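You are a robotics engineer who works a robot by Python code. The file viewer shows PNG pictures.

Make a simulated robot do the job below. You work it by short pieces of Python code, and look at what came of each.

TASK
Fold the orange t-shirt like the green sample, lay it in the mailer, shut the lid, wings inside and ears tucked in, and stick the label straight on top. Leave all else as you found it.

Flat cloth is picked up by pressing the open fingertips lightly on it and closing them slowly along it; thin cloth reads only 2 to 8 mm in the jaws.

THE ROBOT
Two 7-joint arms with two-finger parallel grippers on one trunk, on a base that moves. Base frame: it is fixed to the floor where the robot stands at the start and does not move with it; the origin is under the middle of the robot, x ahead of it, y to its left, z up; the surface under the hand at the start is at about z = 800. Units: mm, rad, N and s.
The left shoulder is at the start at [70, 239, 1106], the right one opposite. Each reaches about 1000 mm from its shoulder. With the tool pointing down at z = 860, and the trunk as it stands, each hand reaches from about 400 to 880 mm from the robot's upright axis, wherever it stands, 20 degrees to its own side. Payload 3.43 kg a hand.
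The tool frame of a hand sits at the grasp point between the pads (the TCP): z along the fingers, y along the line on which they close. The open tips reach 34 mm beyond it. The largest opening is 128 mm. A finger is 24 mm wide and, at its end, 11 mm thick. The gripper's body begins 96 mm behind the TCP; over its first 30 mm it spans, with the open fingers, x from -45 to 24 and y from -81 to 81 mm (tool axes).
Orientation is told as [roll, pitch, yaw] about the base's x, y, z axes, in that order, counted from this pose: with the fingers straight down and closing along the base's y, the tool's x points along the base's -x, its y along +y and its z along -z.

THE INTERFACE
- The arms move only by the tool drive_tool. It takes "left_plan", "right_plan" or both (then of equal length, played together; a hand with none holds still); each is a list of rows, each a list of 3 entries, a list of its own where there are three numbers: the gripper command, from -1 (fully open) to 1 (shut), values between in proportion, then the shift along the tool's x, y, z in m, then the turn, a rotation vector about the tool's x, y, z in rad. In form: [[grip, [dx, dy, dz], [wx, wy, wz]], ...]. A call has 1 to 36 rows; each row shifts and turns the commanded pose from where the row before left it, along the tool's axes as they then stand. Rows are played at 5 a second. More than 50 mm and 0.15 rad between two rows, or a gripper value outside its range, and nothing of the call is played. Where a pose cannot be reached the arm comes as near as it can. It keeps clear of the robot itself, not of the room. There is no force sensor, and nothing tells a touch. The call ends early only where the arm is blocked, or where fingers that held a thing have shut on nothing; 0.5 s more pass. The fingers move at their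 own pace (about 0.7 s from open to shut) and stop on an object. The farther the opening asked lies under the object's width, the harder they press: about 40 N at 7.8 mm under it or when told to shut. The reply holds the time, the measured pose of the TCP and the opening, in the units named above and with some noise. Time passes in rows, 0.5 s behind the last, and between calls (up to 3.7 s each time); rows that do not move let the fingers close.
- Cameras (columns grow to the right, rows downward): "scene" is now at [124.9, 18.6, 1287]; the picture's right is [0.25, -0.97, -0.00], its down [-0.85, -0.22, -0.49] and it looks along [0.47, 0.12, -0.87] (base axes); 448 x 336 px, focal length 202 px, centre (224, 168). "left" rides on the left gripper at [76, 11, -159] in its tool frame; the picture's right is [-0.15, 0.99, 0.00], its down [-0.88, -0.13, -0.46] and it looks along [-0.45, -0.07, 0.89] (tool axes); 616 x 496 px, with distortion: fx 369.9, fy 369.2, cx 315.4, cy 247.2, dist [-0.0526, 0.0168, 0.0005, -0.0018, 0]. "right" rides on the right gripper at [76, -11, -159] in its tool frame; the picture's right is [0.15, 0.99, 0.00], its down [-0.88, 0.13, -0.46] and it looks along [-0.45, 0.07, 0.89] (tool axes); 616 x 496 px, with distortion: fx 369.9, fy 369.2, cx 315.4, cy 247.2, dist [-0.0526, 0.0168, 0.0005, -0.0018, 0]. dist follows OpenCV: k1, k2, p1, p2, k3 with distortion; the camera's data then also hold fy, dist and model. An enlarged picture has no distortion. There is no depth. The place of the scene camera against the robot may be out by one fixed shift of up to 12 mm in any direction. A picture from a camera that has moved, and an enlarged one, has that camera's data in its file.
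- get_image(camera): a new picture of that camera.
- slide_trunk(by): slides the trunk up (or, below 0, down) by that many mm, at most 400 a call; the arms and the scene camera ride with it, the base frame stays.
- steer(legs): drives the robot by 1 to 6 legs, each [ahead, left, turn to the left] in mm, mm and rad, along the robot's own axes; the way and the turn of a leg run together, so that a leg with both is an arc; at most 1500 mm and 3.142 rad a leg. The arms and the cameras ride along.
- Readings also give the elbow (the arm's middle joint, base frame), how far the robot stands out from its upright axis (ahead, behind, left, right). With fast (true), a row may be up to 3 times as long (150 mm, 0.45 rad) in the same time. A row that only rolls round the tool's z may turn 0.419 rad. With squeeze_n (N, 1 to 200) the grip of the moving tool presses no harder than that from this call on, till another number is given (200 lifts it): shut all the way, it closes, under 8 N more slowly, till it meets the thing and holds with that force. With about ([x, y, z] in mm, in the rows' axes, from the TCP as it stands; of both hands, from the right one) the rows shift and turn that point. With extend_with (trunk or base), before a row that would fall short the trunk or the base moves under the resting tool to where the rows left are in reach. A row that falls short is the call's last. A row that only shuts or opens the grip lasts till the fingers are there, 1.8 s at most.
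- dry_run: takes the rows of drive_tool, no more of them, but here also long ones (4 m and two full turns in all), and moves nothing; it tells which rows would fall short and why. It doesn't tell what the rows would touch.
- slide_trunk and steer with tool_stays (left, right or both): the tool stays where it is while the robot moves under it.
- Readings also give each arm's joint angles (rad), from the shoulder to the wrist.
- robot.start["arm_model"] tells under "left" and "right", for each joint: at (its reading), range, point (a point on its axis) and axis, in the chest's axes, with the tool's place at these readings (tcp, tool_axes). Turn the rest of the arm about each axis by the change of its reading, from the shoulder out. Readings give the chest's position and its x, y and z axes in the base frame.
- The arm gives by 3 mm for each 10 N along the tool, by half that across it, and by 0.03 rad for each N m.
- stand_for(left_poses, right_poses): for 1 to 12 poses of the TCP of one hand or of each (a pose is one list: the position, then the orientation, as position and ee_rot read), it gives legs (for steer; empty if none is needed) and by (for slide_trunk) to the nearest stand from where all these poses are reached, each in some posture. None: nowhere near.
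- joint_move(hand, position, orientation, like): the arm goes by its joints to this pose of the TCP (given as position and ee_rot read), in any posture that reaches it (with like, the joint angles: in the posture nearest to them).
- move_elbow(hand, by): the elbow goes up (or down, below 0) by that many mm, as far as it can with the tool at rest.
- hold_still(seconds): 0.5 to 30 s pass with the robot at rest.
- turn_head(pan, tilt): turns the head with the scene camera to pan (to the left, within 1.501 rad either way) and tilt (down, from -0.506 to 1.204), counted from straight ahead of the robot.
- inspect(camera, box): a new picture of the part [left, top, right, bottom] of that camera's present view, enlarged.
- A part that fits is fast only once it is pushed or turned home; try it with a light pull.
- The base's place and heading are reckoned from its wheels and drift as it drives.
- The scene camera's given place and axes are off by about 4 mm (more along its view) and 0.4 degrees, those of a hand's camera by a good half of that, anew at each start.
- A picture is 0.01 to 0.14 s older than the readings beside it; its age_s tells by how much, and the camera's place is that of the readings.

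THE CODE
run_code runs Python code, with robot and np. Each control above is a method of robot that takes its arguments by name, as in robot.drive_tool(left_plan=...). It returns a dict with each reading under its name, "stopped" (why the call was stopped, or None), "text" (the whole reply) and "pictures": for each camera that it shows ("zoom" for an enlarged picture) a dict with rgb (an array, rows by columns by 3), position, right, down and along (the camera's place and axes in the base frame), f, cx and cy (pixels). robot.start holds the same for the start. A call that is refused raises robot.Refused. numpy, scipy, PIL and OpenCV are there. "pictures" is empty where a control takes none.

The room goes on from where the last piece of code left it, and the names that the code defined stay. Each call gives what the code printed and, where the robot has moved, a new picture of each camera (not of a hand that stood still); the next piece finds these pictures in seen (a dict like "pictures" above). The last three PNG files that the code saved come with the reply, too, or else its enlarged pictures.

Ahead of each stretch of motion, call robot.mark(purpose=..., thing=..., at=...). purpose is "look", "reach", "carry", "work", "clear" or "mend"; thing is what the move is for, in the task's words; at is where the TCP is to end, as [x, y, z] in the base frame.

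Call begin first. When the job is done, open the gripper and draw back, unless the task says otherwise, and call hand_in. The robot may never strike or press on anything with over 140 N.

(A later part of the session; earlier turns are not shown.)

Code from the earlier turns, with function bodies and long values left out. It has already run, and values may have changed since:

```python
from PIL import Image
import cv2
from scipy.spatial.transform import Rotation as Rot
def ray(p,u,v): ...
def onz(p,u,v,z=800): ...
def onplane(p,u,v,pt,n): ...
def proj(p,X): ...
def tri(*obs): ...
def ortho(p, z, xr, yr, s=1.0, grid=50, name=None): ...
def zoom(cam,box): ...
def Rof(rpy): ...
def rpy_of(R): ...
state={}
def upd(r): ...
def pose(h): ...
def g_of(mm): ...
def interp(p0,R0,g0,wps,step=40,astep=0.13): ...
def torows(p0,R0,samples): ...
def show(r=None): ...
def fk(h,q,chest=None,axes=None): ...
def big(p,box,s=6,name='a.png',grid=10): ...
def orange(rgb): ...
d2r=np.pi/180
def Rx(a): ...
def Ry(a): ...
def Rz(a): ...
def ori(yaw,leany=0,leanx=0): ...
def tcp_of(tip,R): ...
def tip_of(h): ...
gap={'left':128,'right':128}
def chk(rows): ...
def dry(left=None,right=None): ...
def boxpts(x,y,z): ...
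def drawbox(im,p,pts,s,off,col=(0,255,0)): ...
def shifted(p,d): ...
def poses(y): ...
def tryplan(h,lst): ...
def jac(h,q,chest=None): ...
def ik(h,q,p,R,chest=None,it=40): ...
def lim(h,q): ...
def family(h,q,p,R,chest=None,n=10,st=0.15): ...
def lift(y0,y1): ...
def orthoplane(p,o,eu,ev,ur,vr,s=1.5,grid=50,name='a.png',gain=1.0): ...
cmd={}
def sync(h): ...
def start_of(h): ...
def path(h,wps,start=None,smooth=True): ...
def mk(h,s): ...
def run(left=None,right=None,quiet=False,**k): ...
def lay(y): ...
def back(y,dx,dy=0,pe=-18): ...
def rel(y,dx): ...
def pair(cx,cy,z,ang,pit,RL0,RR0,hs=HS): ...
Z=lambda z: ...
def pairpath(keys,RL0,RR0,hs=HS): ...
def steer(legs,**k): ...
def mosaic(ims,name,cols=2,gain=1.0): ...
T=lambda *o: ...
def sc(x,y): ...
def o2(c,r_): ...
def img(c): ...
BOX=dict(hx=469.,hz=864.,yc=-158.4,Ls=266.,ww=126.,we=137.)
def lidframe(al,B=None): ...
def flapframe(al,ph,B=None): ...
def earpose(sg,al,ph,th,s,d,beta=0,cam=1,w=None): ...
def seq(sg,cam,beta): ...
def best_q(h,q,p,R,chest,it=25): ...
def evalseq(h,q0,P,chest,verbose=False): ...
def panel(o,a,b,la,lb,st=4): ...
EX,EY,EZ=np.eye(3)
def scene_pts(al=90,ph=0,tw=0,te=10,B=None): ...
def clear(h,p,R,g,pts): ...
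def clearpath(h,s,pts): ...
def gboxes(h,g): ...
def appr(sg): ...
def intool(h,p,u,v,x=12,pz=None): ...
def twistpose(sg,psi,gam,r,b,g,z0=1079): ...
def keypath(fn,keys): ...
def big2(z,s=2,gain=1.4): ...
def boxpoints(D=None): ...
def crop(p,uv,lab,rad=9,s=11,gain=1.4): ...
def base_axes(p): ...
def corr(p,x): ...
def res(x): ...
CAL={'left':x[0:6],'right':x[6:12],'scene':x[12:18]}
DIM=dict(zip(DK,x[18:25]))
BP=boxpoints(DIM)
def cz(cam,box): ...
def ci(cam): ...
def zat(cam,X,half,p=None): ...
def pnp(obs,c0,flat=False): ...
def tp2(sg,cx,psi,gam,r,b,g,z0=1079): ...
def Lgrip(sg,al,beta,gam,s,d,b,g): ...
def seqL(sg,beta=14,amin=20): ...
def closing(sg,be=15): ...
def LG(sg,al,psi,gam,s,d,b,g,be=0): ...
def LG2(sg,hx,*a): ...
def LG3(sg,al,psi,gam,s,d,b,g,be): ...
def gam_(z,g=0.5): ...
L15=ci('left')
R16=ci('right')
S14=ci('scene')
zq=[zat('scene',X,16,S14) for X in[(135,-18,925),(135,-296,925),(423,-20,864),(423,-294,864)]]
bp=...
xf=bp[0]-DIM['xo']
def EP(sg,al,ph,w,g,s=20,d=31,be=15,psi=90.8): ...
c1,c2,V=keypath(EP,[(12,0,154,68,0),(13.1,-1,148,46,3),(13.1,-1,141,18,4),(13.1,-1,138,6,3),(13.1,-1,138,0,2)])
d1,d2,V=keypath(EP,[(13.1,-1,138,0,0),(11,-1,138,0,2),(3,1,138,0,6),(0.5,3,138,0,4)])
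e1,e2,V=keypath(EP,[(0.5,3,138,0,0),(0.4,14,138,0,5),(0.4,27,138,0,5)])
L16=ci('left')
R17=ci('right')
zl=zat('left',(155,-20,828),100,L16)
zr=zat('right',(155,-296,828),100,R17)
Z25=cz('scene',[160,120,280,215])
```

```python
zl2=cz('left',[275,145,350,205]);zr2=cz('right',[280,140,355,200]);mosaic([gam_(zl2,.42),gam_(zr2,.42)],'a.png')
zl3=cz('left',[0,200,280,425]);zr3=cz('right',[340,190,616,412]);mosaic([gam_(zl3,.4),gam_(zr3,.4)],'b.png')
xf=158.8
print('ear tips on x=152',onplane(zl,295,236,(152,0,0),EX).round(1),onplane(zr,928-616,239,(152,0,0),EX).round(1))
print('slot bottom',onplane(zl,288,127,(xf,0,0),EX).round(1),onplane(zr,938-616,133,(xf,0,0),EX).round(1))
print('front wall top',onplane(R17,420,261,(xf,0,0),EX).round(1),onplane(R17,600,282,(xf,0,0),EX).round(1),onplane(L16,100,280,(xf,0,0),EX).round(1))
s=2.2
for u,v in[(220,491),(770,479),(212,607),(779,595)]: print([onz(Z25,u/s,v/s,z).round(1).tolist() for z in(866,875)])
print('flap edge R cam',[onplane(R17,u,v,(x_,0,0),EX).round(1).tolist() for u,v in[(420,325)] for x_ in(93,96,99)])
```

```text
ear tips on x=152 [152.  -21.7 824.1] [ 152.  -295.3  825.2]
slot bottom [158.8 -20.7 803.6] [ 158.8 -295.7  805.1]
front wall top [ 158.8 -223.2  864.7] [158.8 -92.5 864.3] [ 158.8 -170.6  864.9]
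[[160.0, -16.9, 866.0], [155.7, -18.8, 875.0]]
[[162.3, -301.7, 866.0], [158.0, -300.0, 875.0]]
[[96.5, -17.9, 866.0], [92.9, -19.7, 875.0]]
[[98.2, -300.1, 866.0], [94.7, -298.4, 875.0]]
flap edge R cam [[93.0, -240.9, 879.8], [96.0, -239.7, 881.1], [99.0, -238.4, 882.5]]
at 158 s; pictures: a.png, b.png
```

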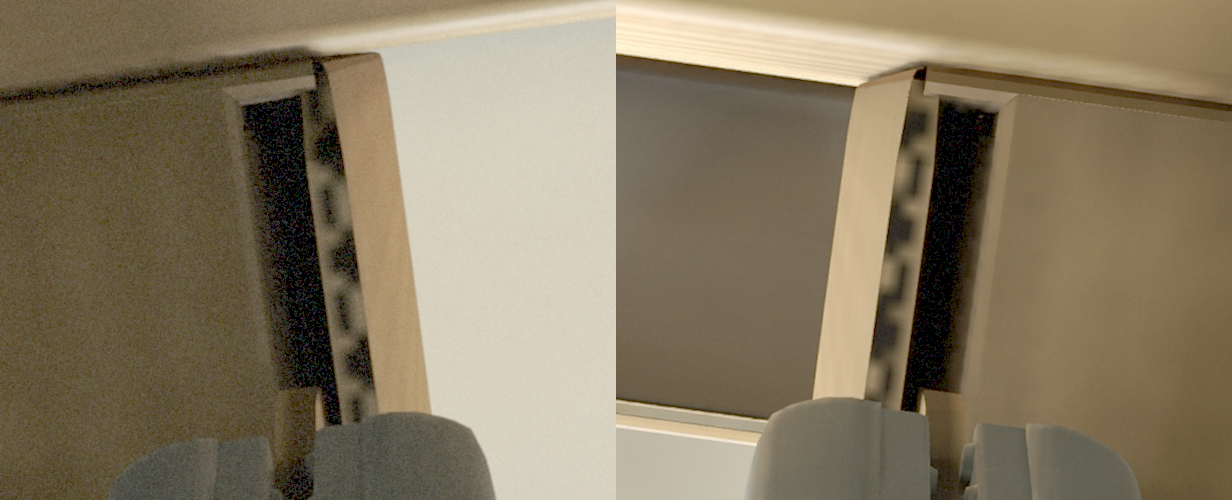

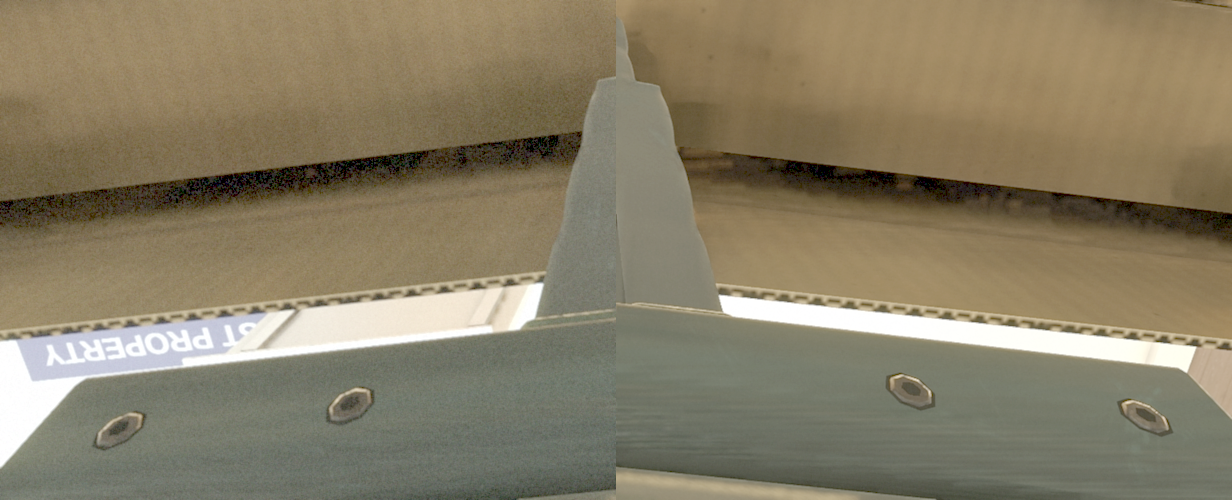

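```python
def EP2(sg,al,ph,w,g,d,be): return EP(sg,al,ph,w,g,20,d,be)
e1,e2,V=keypath(EP2,[(0.5,3,138,0,31,15,0),(0.3,1,138,0,42,13,5),(0.3,12,138,0,42,13,5),(0.3,23,138,0,42,13,6)])
dry(e1,e2)
robot.mark(purpose='work',thing='mailer ears',at=e1[-1][0].round().tolist())
r=run(e1,e2)
L16=ci('left');R17=ci('right')
zl=zat('left',(155,-20,828),100,L16);zr=zat('right',(155,-296,828),100,R17);mosaic([gam_(zl,.45),gam_(zr,.45)],'a.png')
Z26=cz('scene',[160,120,280,215]);Image.fromarray(big2(Z26,2.2,1.2)).save('b.png')
```

```text
{'left_plan': (16, (np.float64(3.2), np.float64(0.05))), 'right_plan': (16, (np.float64(3.2), np.float64(0.05)))} every row is in reach
left tip [153.3 -20.  819.1] err [-0.6 -0.6 -0. ] rot err [0.2 0.2 0.4] gap 1.7 elbow [-121.0, 197.0, 1034.0] q [0.339, 0.351, -1.836, 1.185, -1.337, -1.705, 2.351]
right tip [ 153.8 -295.5  818.3] err [-0.1  0.  -0.7] rot err [-0.4  0.3  0.2] gap 1.7 elbow [-129.0, -516.0, 1033.0] q [0.328, 0.349, -1.808, 1.18, -1.37, -1.667, 2.349]
at 162 s; pictures: scene, right, left, a.png, b.png
```

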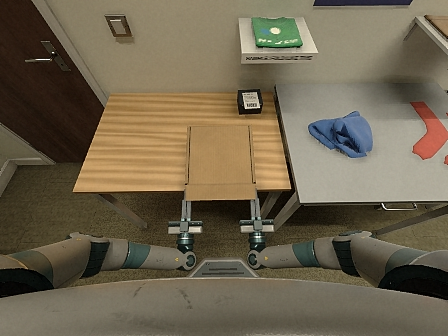

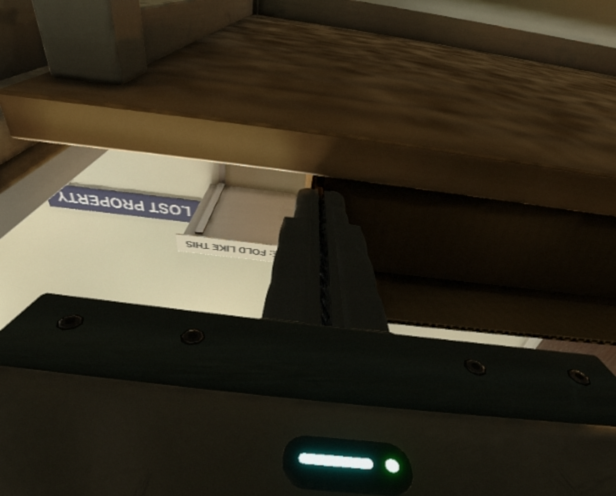

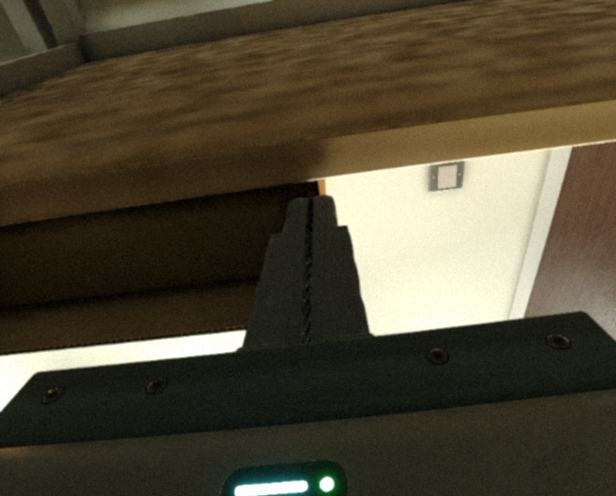

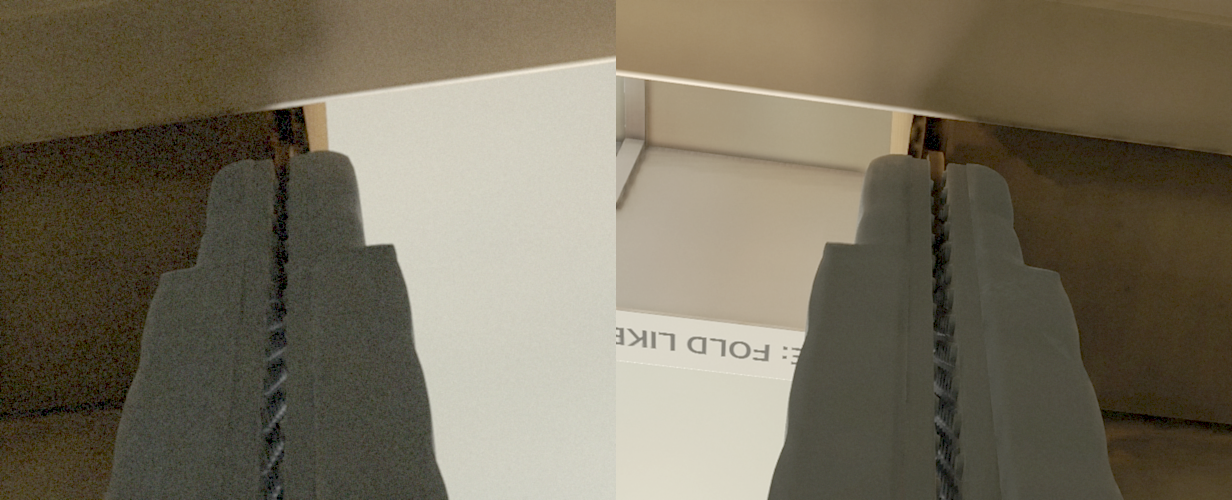

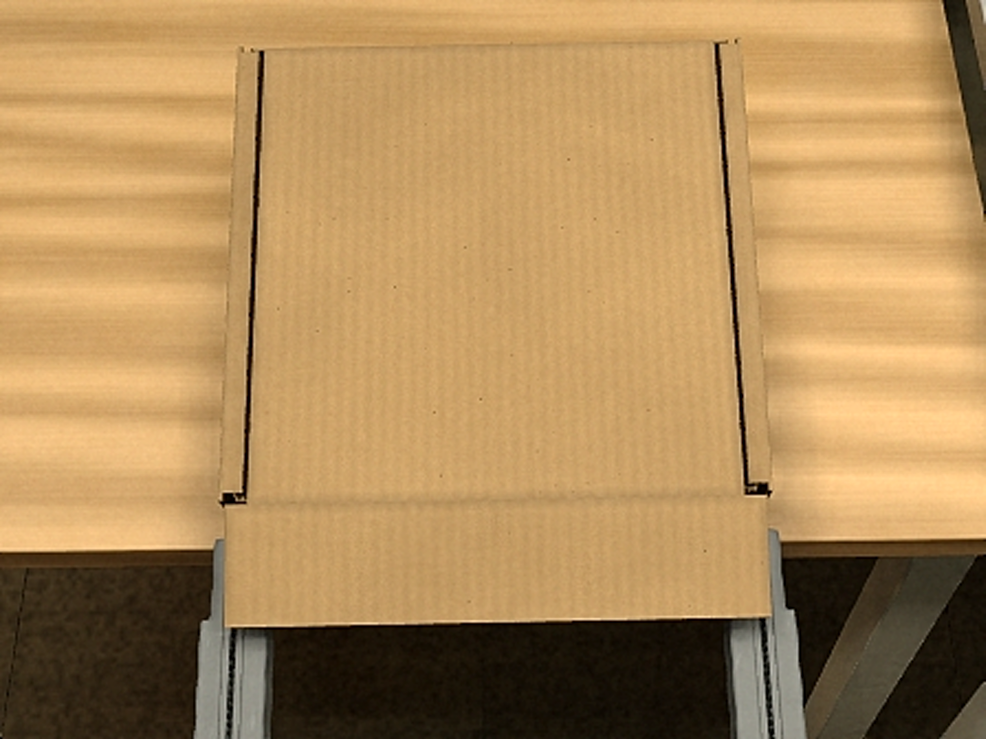

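```python
S15=ci('scene')
zq=[zat('scene',X,14,S15) for X in[(150,-18,860),(150,-297,860),(425,-20,905),(425,-294,905)]]
mosaic(zq,'b.png',gain=1.1)
zl2=cz('left',[275,160,350,220]);zr2=cz('right',[280,155,355,215]);mosaic([gam_(zl2,.42),gam_(zr2,.42)],'a.png')
```

```text
at 162 s; pictures: b.png, a.png
```

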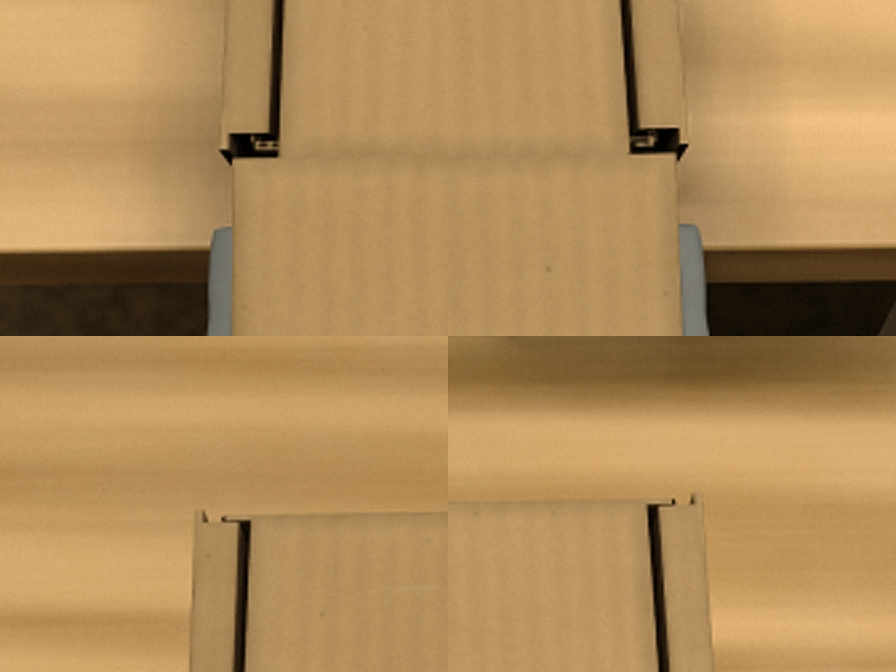

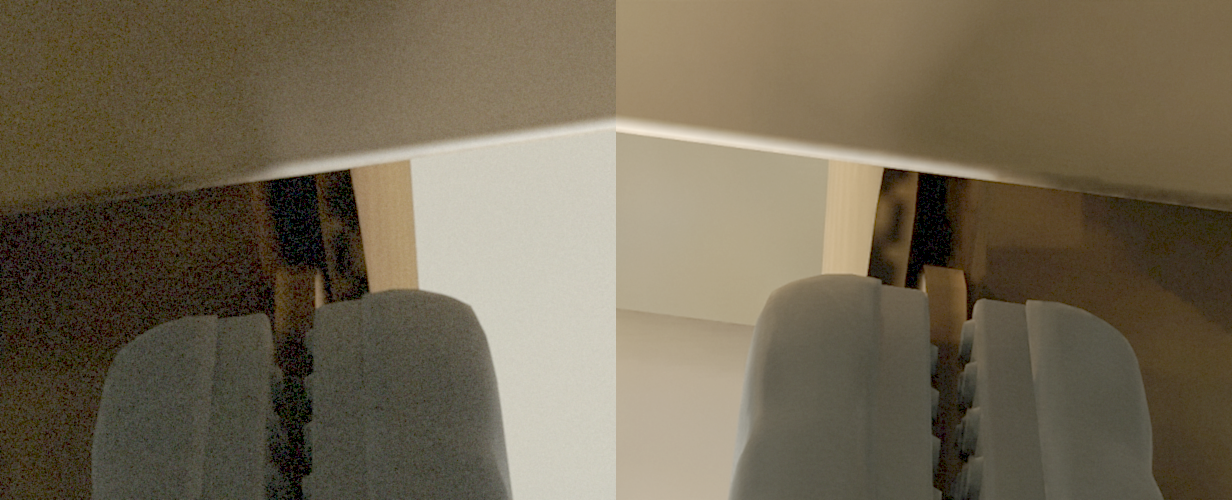

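```python
zq_=[shifted(z,(1.7,0,0)) for z in zq]
obs=[(zq_[0],'otfL',219,150),(zq_[1],'otfR',688-448,144),(zq_[2],'otbL',196,511-336),(zq_[3],'otbR',701-448,493-336),(zq_[0],'itfL',269,133),(zq_[1],'itfR',639-448,129)]
bp=pnp(obs,[290,-158,820]);Rb=Rot.from_rotvec(bp[3:]*d2r).as_matrix()
for k in('obfL','obfR','otfL','otfR','obbL'):print(k,(Rb@BP[k]+bp[:3]).round(1))
Z26s=shifted(Z26,(1.7,0,0));s=2.2
print('flap root',onz(zq_[0],232,159,866).round(1),onz(zq_[1],676-448,153,866).round(1))
print('flap free edge',tri((Z26s,(226+0.78*545)/s,(626-0.78*10)/s),(R17,420,325)))
for z in(845,850,855):print(z,onz(Z26s,226/s,626/s,z).round(1),onz(Z26s,771/s,616/s,z).round(1))
print([onplane(R17,420,325,(x_,0,0),EX).round(1).tolist() for x_ in(96,99,102)])
for h in('left','right'):print(h,tip_of(h).round(1),(pose(h)[1][:,2]).round(3))
```

```text
pose [ 299.43 -159.15  828.57   -0.38  -10.98    0.15] res mm [ 0.1 -0.2  0.  -0.1  0.  -0.  -0.  -0.  -0.1  0.1 -0.   0.1]
obfL [168.8 -16.5 802.3]
obfR [ 169.3 -302.6  804.3]
otfL [156.7 -16.1 864.4]
otfR [ 157.3 -302.2  866.4]
obbL [429.5 -15.7 852.9]
flap root [153.3 -19.7 866. ] [ 154.9 -299.   866. ]
flap free edge (array([  96.9, -238.8,  845.8]), [1.7, 1.7])
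845 [ 95.9 -21.6 845. ] [  96.7 -298.4  845. ]
850 [ 94.  -22.5 850. ] [  94.8 -297.6  850. ]
855 [ 92.1 -23.5 855. ] [  93.  -296.7  855. ]
[[96.0, -241.2, 844.7], [99.0, -239.5, 847.8], [102.0, -237.9, 851.0]]
left [153.3 -20.  819.1] [0.986 0.003 0.165]
right [ 153.8 -295.5  818.3] [0.987 0.007 0.163]
at 162 s; pictures: none, as the robot has not moved
```

```python
def avgz(cam,box,n=8):
    zs_=[zoom(cam,box) for i in range(n)];z=corr(zs_[0],CAL[cam]);z['rgb']=np.mean([q['rgb'] for q in zs_],0);return z
zl2=avgz('left',[288,172,338,212]);zr2=avgz('right',[296,166,346,206])
def st(z,hi=70):
    g=z['rgb'].astype(float).mean(2);return cv2.cvtColor((255*np.clip(g/hi,0,1)**.7).astype(np.uint8),cv2.COLOR_GRAY2RGB)
mosaic([st(zl2,45),st(zr2,70)],'a.png');print(zl2['f'],zl2['f']/208,'px/mm')
```

```text
4544.4 21.84807692307692 px/mm
at 162 s; pictures: a.png
```

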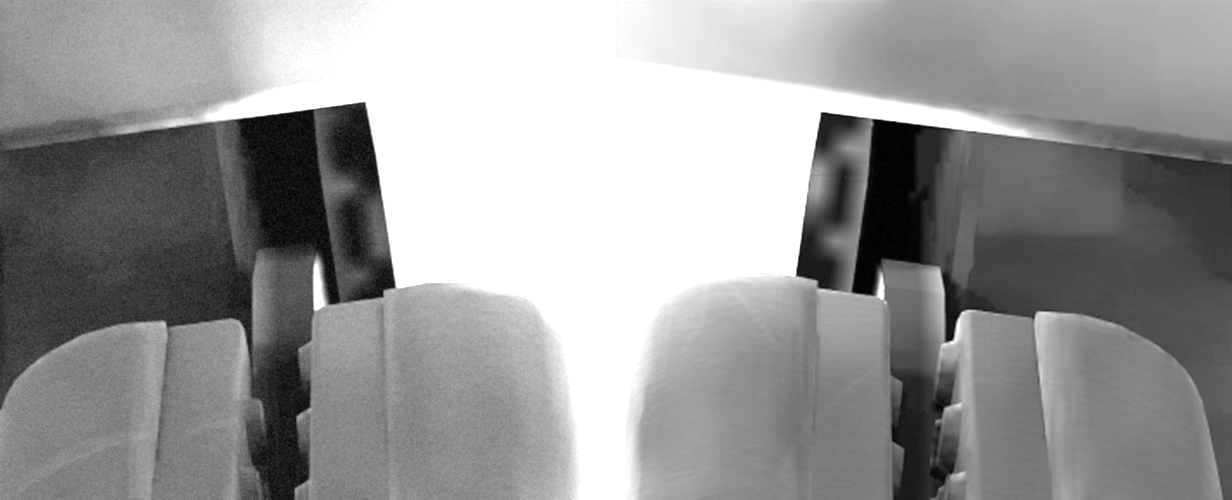

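```python
def tilt():
    z=shifted(cz('scene',[176,118,264,184]),(1.7,0,0));return z
T0=tilt()
r=upd(robot.hold_still(seconds=8))
T1=tilt()
mosaic([big2(T0,1.4,1.1),big2(T1,1.4,1.1)],'a.png')
def toprow(z,col=224):
    g=z['rgb'][:,:,:].astype(float);d=np.abs(np.diff(g[:,col-100:col+100].mean(1),axis=0)).sum(1);return int(np.argmax(d[:120])),d[:120].max().round(1)
print(toprow(T0),toprow(T1),tip_of('left').round(1),tip_of('right').round(1))
```

```text
(0, np.float64(12.0)) (0, np.float64(12.0)) [153.3 -20.3 819.6] [ 153.8 -295.6  818.2]
at 170 s; pictures: scene, a.png
```

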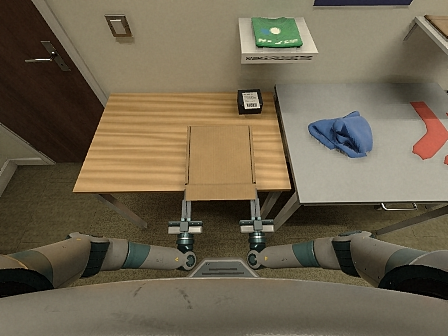

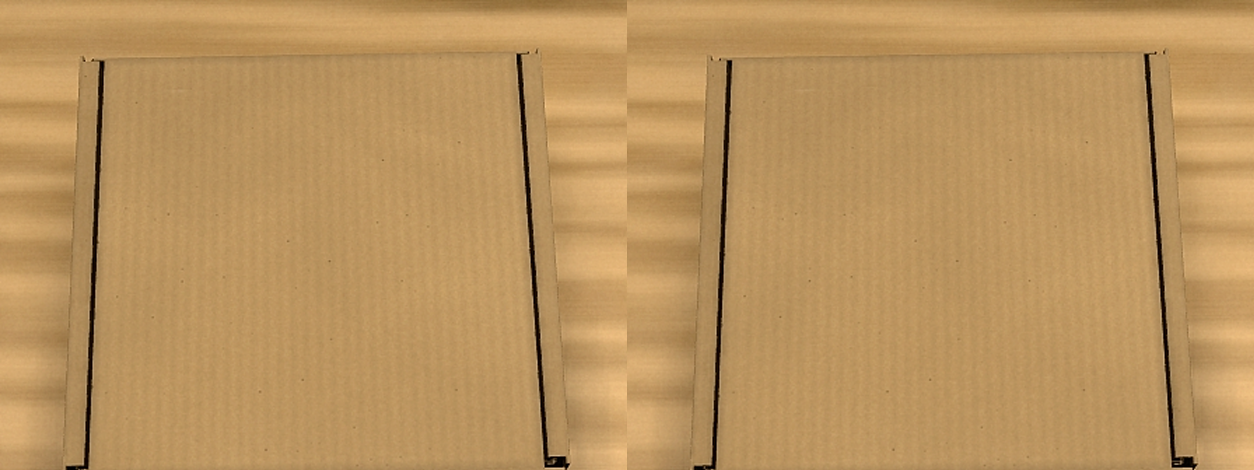

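```python
def shift(h,steps):
    p,R=cmd[h];out=[];d0=np.zeros(3)
    for d,n in steps:
        d=np.array(d,float)
        for i in range(1,n+1): out.append((p+d0+(d-d0)*i/n,R,g_of(gap[h])))
        d0=d
    return out
stp=[((0,0,-2.5),2),((9,0,-3.5),6)]
r=run(shift('left',stp),shift('right',stp))
def boxpose(guess):
    S=ci('scene');Rb=Rot.from_rotvec(np.array(guess[3:])*d2r).as_matrix()
    zq=[shifted(zat('scene',Rb@BP[k]+guess[:3],16,S),(1.7,0,0)) for k in('otfL','otfR','otbL','otbR')];mosaic(zq,'b.png',gain=1.1);return zq
zq=boxpose(np.array([302,-158,815,0,-5,0.]))
zl2=avgz('left',[278,164,348,220],4);zr2=avgz('right',[286,158,356,214],4);mosaic([st(zl2,45),st(zr2,70)],'a.png')
```

```text
left tip [162.1 -20.  816.8] err [-0.8 -0.6  1.2] rot err [0.2 0.2 0.4] gap 1.7 elbow [-118.0, 194.1, 1034.0] q [0.344, 0.344, -1.827, 1.161, -1.332, -1.689, 2.367]
right tip [ 162.8 -295.4  815.3] err [-0.1  0.1 -0.4] rot err [-0.2  0.1  0.2] gap 1.7 elbow [-127.0, -511.0, 1032.0] q [0.333, 0.337, -1.799, 1.147, -1.368, -1.653, 2.37]
at 172 s; pictures: scene, right, left, b.png, a.png
```

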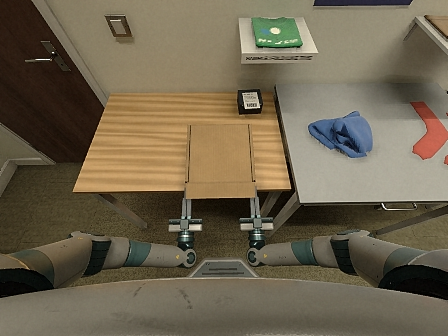

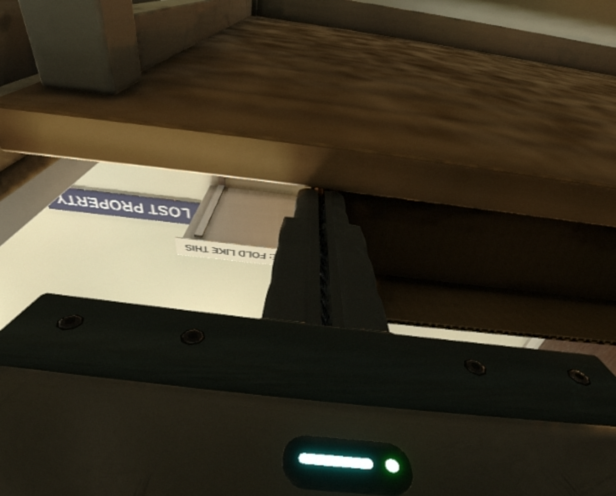

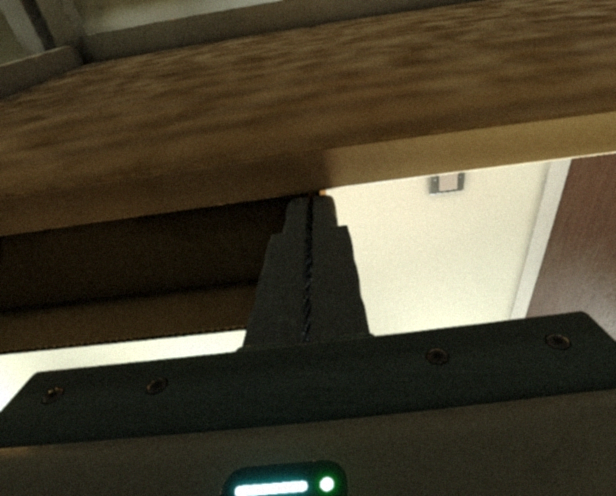

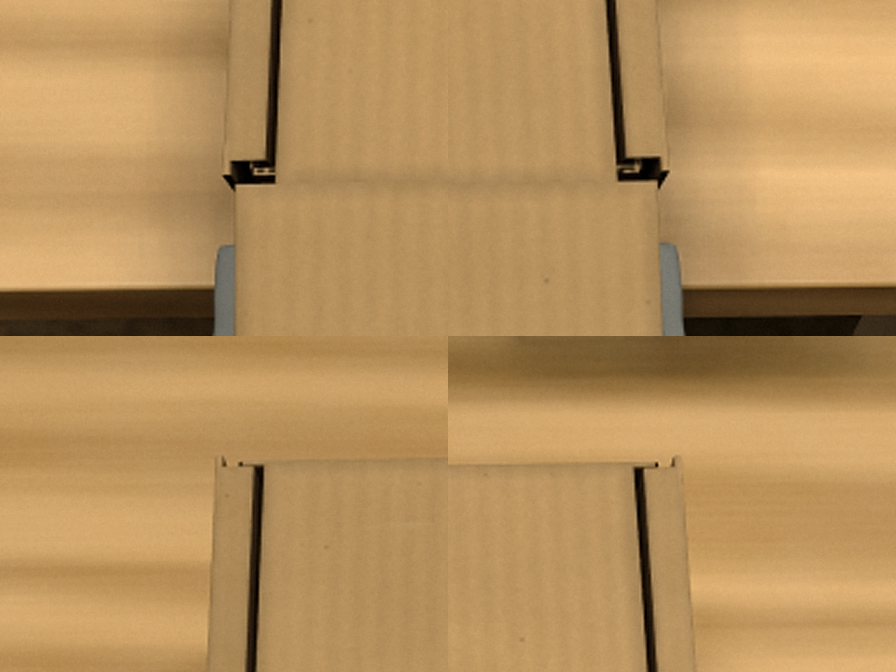

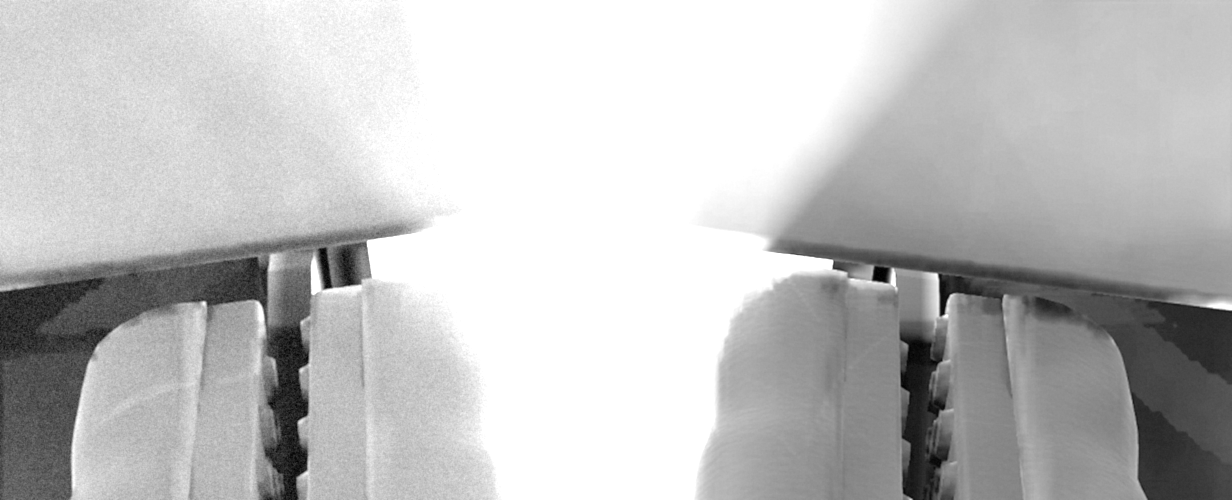

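```python
obs=[(zq[0],'otfL',223,175),(zq[1],'otfR',669-448,171),(zq[2],'otbL',217,457-336),(zq[3],'otbR',681-448,456-336),(zq[0],'itfL',265,160),(zq[1],'itfR',624-448,157)]
bp=pnp(obs,[290,-158,820]);Rb=Rot.from_rotvec(bp[3:]*d2r).as_matrix()
for k in('obfL','obfR','otfL','otfR','obbL'):print(k,(Rb@BP[k]+bp[:3]).round(1))
Z27=shifted(cz('scene',[176,160,264,226]),(1.7,0,0));Image.fromarray(big2(Z27,2.4,1.1)).save('a.png')
zl3=avgz('left',[0,180,280,405],3);zr3=avgz('right',[340,180,616,402],3);mosaic([st(zl3,60),st(zr3,80)],'b.png')
```

```text
pose [ 308.17 -159.14  827.14   -0.45  -10.89    0.06] res mm [-0.1 -0.2 -0.3 -0.2  0.   0.  -0.1 -0.1  0.1  0.2  0.4  0.3]
obfL [177.7 -16.3 800.9]
obfR [ 177.8 -302.4  803.2]
otfL [165.7 -15.8 863. ]
otfR [ 165.8 -302.   865.3]
obbL [438.5 -15.8 851.1]
at 172 s; pictures: a.png, b.png
```

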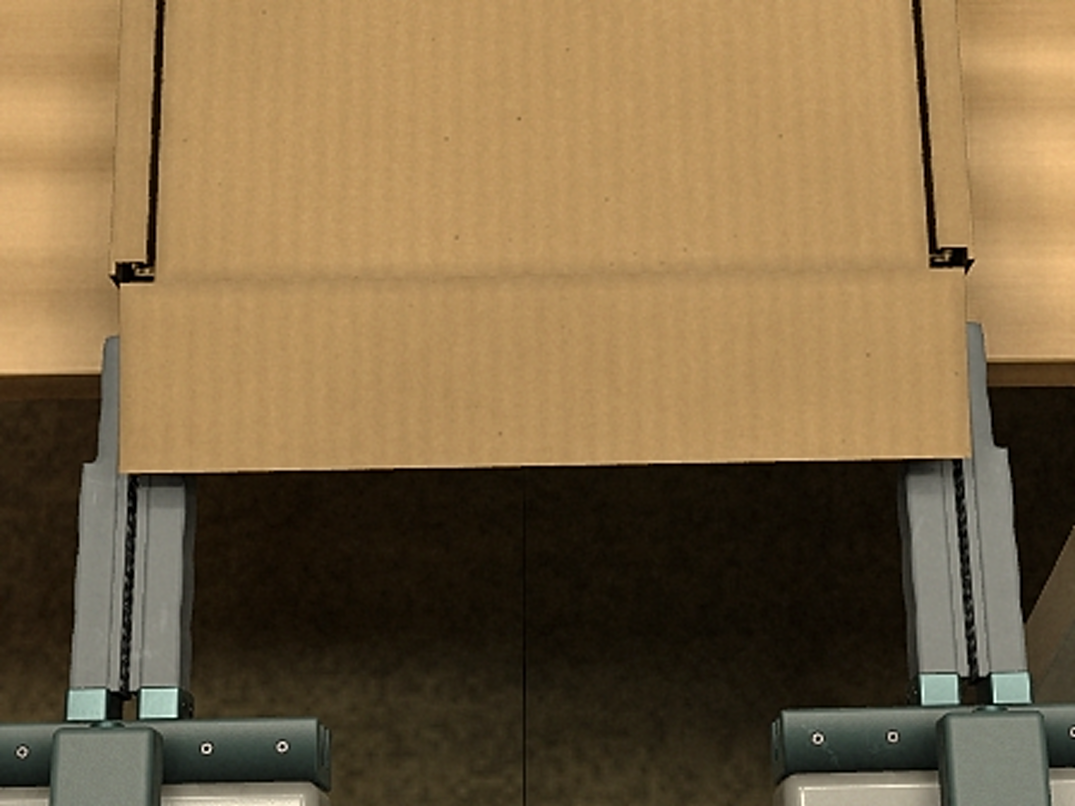

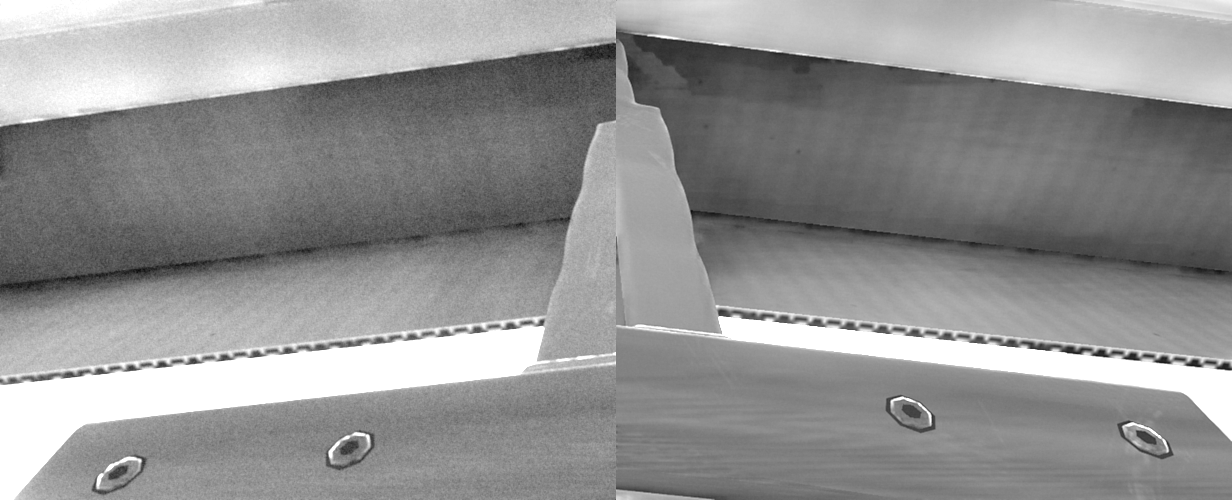

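```python
BOX.update(hx=432.2)
def EP3(sg,ph,dl,dr,zl,zr,dx=0,g=0):
    de=dl if sg>0 else dr
    t,R,g=EP(sg,0.3,ph,138-42*np.sin(de*d2r),g,20,42,13,90.8+de)
    return t+np.array([dx,0,zl if sg>0 else zr]),R,g
e1,e2,V=keypath(EP3,[(23,0,0,-3.5,-3.5,0),(16,0,0,-1,-3.3,6)])
robot.mark(purpose='mend',thing='mailer ears',at=e1[-1][0].round().tolist())
r=run(e1,e2)
zq=boxpose(np.array([304,-159,811,0,-4,0.]))
zl2=avgz('left',[288,166,338,206],6);zr2=avgz('right',[296,160,346,200],6);mosaic([st(zl2,45),st(zr2,70)],'a.png')
```

```text
left tip [156.9 -19.6 819.5] err [-0.5 -0.2  0.6] rot err [ 0.4 -0.1  0.4] gap 1.7 elbow [-116.0, 221.0, 1044.0] q [0.356, 0.41, -1.82, 1.34, -1.264, -1.634, 2.258]
right tip [ 158.5 -295.2  816.6] err [ 1.1  0.2 -0.1] rot err [-0.4 -0.2  0.4] gap 1.7 elbow [-122.0, -537.0, 1043.0] q [0.354, 0.4, -1.812, 1.319, -1.283, -1.602, 2.271]
at 174 s; pictures: scene, right, left, b.png, a.png
```

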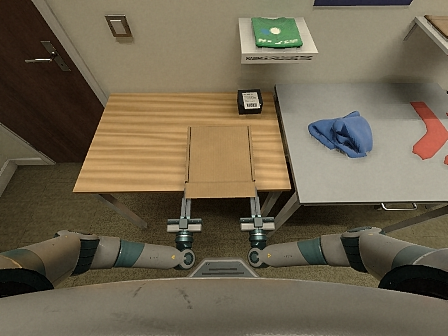

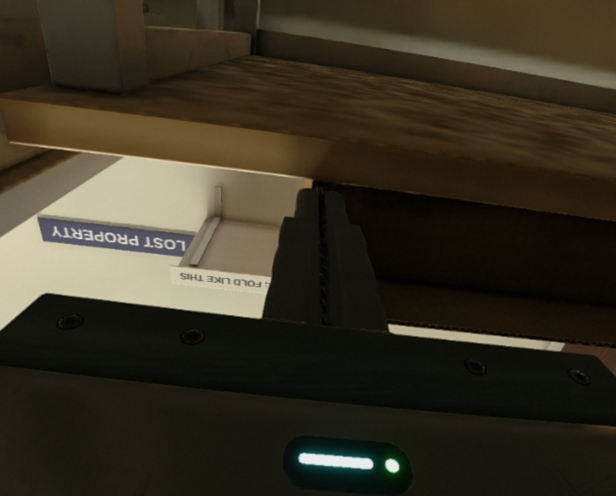

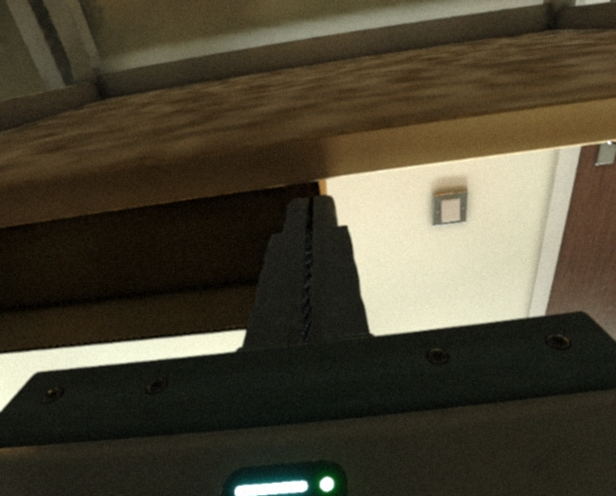

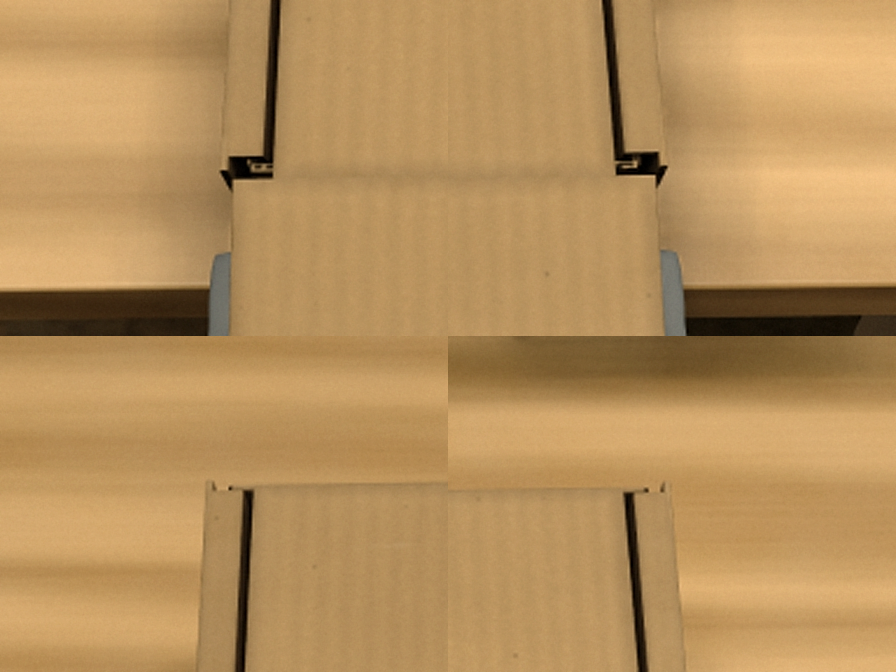

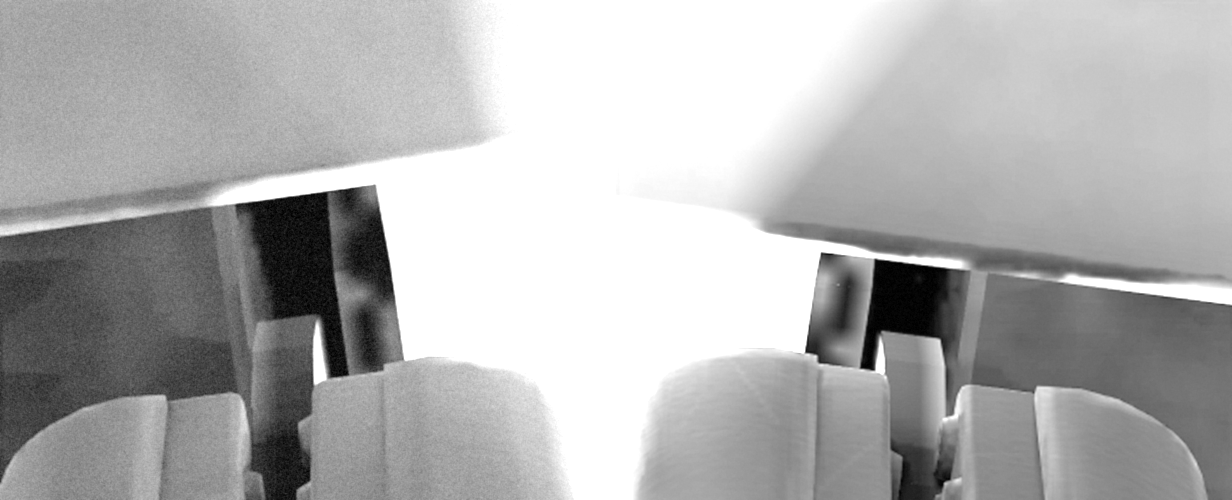

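```python
obs=[(zq[0],'otfL',220,170),(zq[1],'otfR',668-448,166),(zq[2],'otbL',207,481-336),(zq[3],'otbR',665-448,481-336),(zq[0],'itfL',263,156),(zq[1],'itfR',623-448,152)]
bp=pnp(obs,[290,-158,820]);Rb=Rot.from_rotvec(bp[3:]*d2r).as_matrix()
for k in('obfL','obfR','otfL','otfR','obbL'):print(k,(Rb@BP[k]+bp[:3]).round(1))
for h in('left','right'):print(h,tip_of(h).round(1),np.degrees(np.arcsin(pose(h)[1][2,2])).round(1))
Z27=shifted(cz('scene',[176,160,264,226]),(1.7,0,0));Image.fromarray(big2(Z27,2.4,1.1)).save('a.png')
zr3=avgz('right',[340,180,616,402],3);Image.fromarray(st(zr3,80)).save('b.png')
```

```text
pose [ 306.66 -157.33  818.9     0.27   -7.14    0.46] res mm [ 0.2 -0.  -0.5 -0.6 -0.6  0.   0.8  0.3  0.1  0.1  0.1  0.1]
obfL [173.7 -15.3 803. ]
obfR [ 176.1 -301.4  801.8]
otfL [165.8 -15.6 865.8]
otfR [ 168.2 -301.7  864.6]
obbL [437.3 -13.2 836. ]
left [156.9 -19.6 819.5] 2.8
right [ 158.5 -295.2  816.6] 2.9
at 174 s; pictures: a.png, b.png
```

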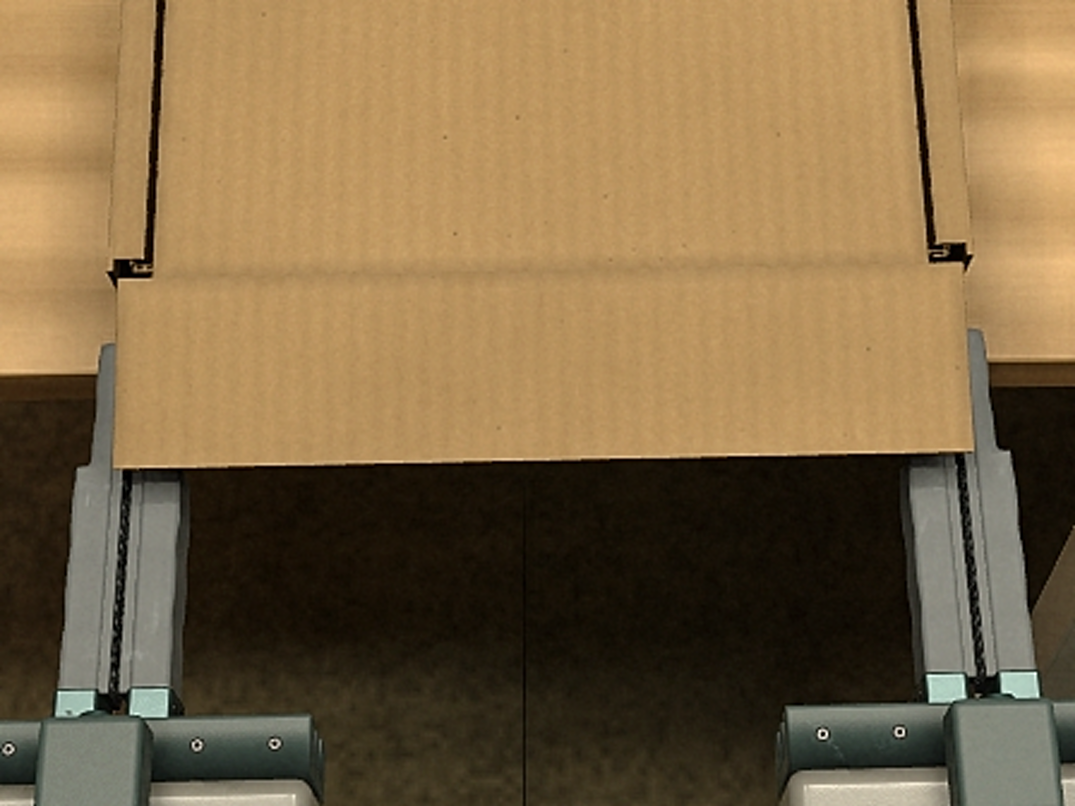

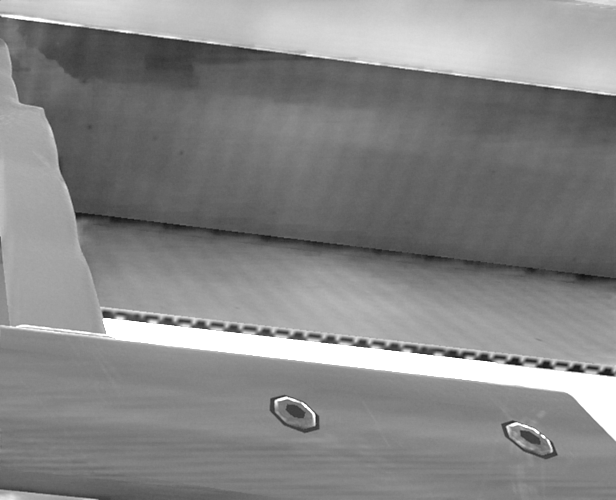

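```python
e1,e2,V=keypath(EP3,[(16,0,0,-1,-3.3,0,0),(16,0,0,-5,-7.3,1,3),(17,0,0,-5.3,-7.6,9,5),(21,0,0,-5.3,-7.6,13,5)])
r=run(e1,e2)
zq=boxpose(np.array([312,-158,805,0,-2,0.]))
Z27=shifted(cz('scene',[160,112,280,215]),(1.7,0,0));Image.fromarray(big2(Z27,2.2,1.1)).save('a.png')
```

```text
left tip [173.4 -19.4 816.8] err [-0.8 -0.   2.4] rot err [ 0.3 -0.6  0.4] gap 1.7 elbow [-110.0, 196.0, 1038.0] q [0.365, 0.349, -1.829, 1.175, -1.302, -1.663, 2.36]
right tip [ 173.9 -295.3  815.3] err [-0.3  0.2  3. ] rot err [-0.6 -0.9  0. ] gap 1.9 elbow [-119.0, -512.0, 1035.0] q [0.353, 0.339, -1.799, 1.154, -1.34, -1.63, 2.36]
at 177 s; pictures: scene, right, left, b.png, a.png
```

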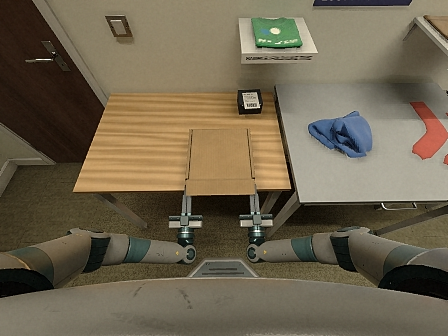

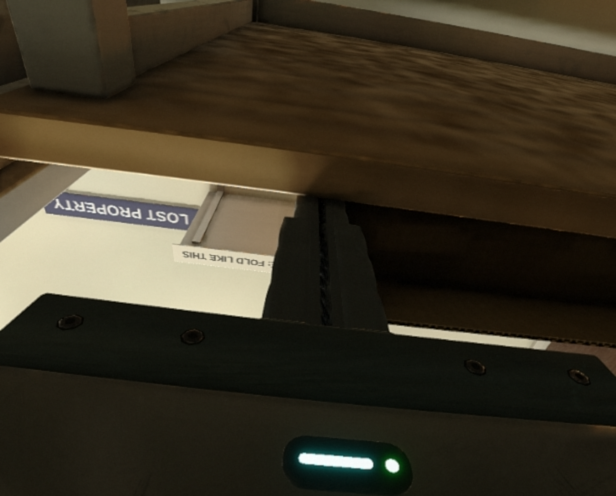

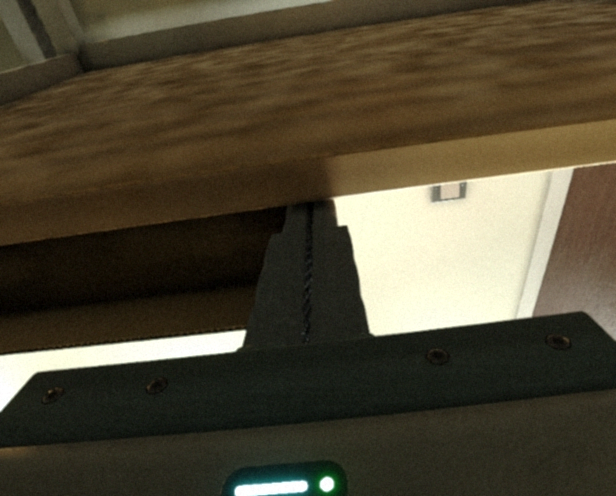

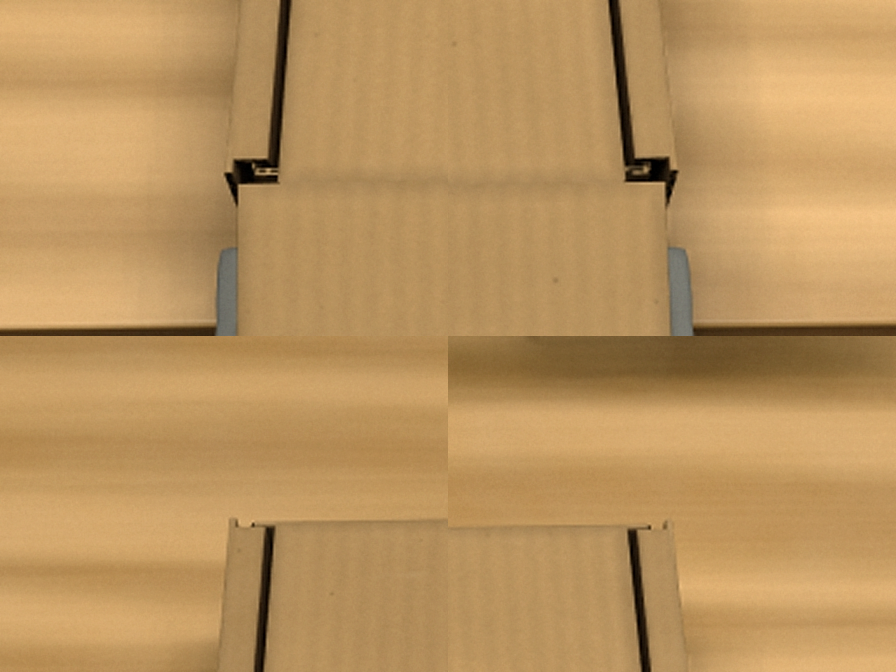

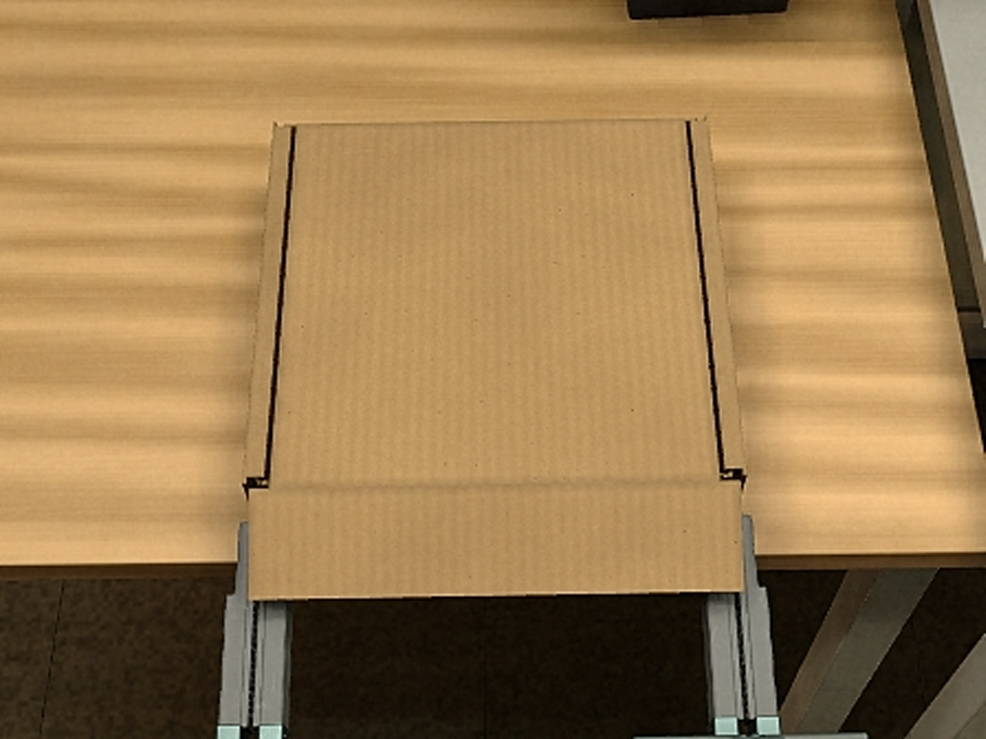

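```python
obs=[(zq[0],'otfL',224,172),(zq[1],'otfR',678-448,171),(zq[2],'otbL',230,519-336),(zq[3],'otbR',670-448,521-336),(zq[0],'itfL',267,158),(zq[1],'itfR',635-448,157)]
bp=pnp(obs,[290,-158,820]);Rb=Rot.from_rotvec(bp[3:]*d2r).as_matrix()
for k in('obfL','obfR','otfL','otfR','obbL'):print(k,(Rb@BP[k]+bp[:3]).round(1))
for h in('left','right'):print(h,tip_of(h).round(1),np.degrees(np.arcsin(pose(h)[1][2,2])).round(1))
s=2.2;R18=ci('right');print('flap root',onz(zq[0],239,184,866).round(1),onz(zq[1],665-448,183,866).round(1))
print('free edge',tri((Z27,(251+0.78*492)/s,(600-0.78*8)/s),(R18,420,326)))
```

```text
pose [ 309.68 -158.44  801.99   -0.03    0.59    0.13] res mm [ 0.1 -0.2 -0.1 -0.5 -0.2 -0.1  0.3  0.1  0.   0.3 -0.   0.3]
obfL [176.6 -15.7 803.3]
obfR [ 177.2 -301.8  803.4]
otfL [177.2 -15.6 866.5]
otfR [ 177.8 -301.8  866.7]
obbL [442.2 -15.1 800.6]
left [173.4 -19.4 816.8] 8.3
right [ 173.9 -295.3  815.3] 8.6
flap root [173.4 -20.1 866. ] [ 173.8 -297.8  866. ]
free edge (array([ 116.7, -238.2,  843.1]), [1.9, 1.9])
at 177 s; pictures: none, as the robot has not moved
```

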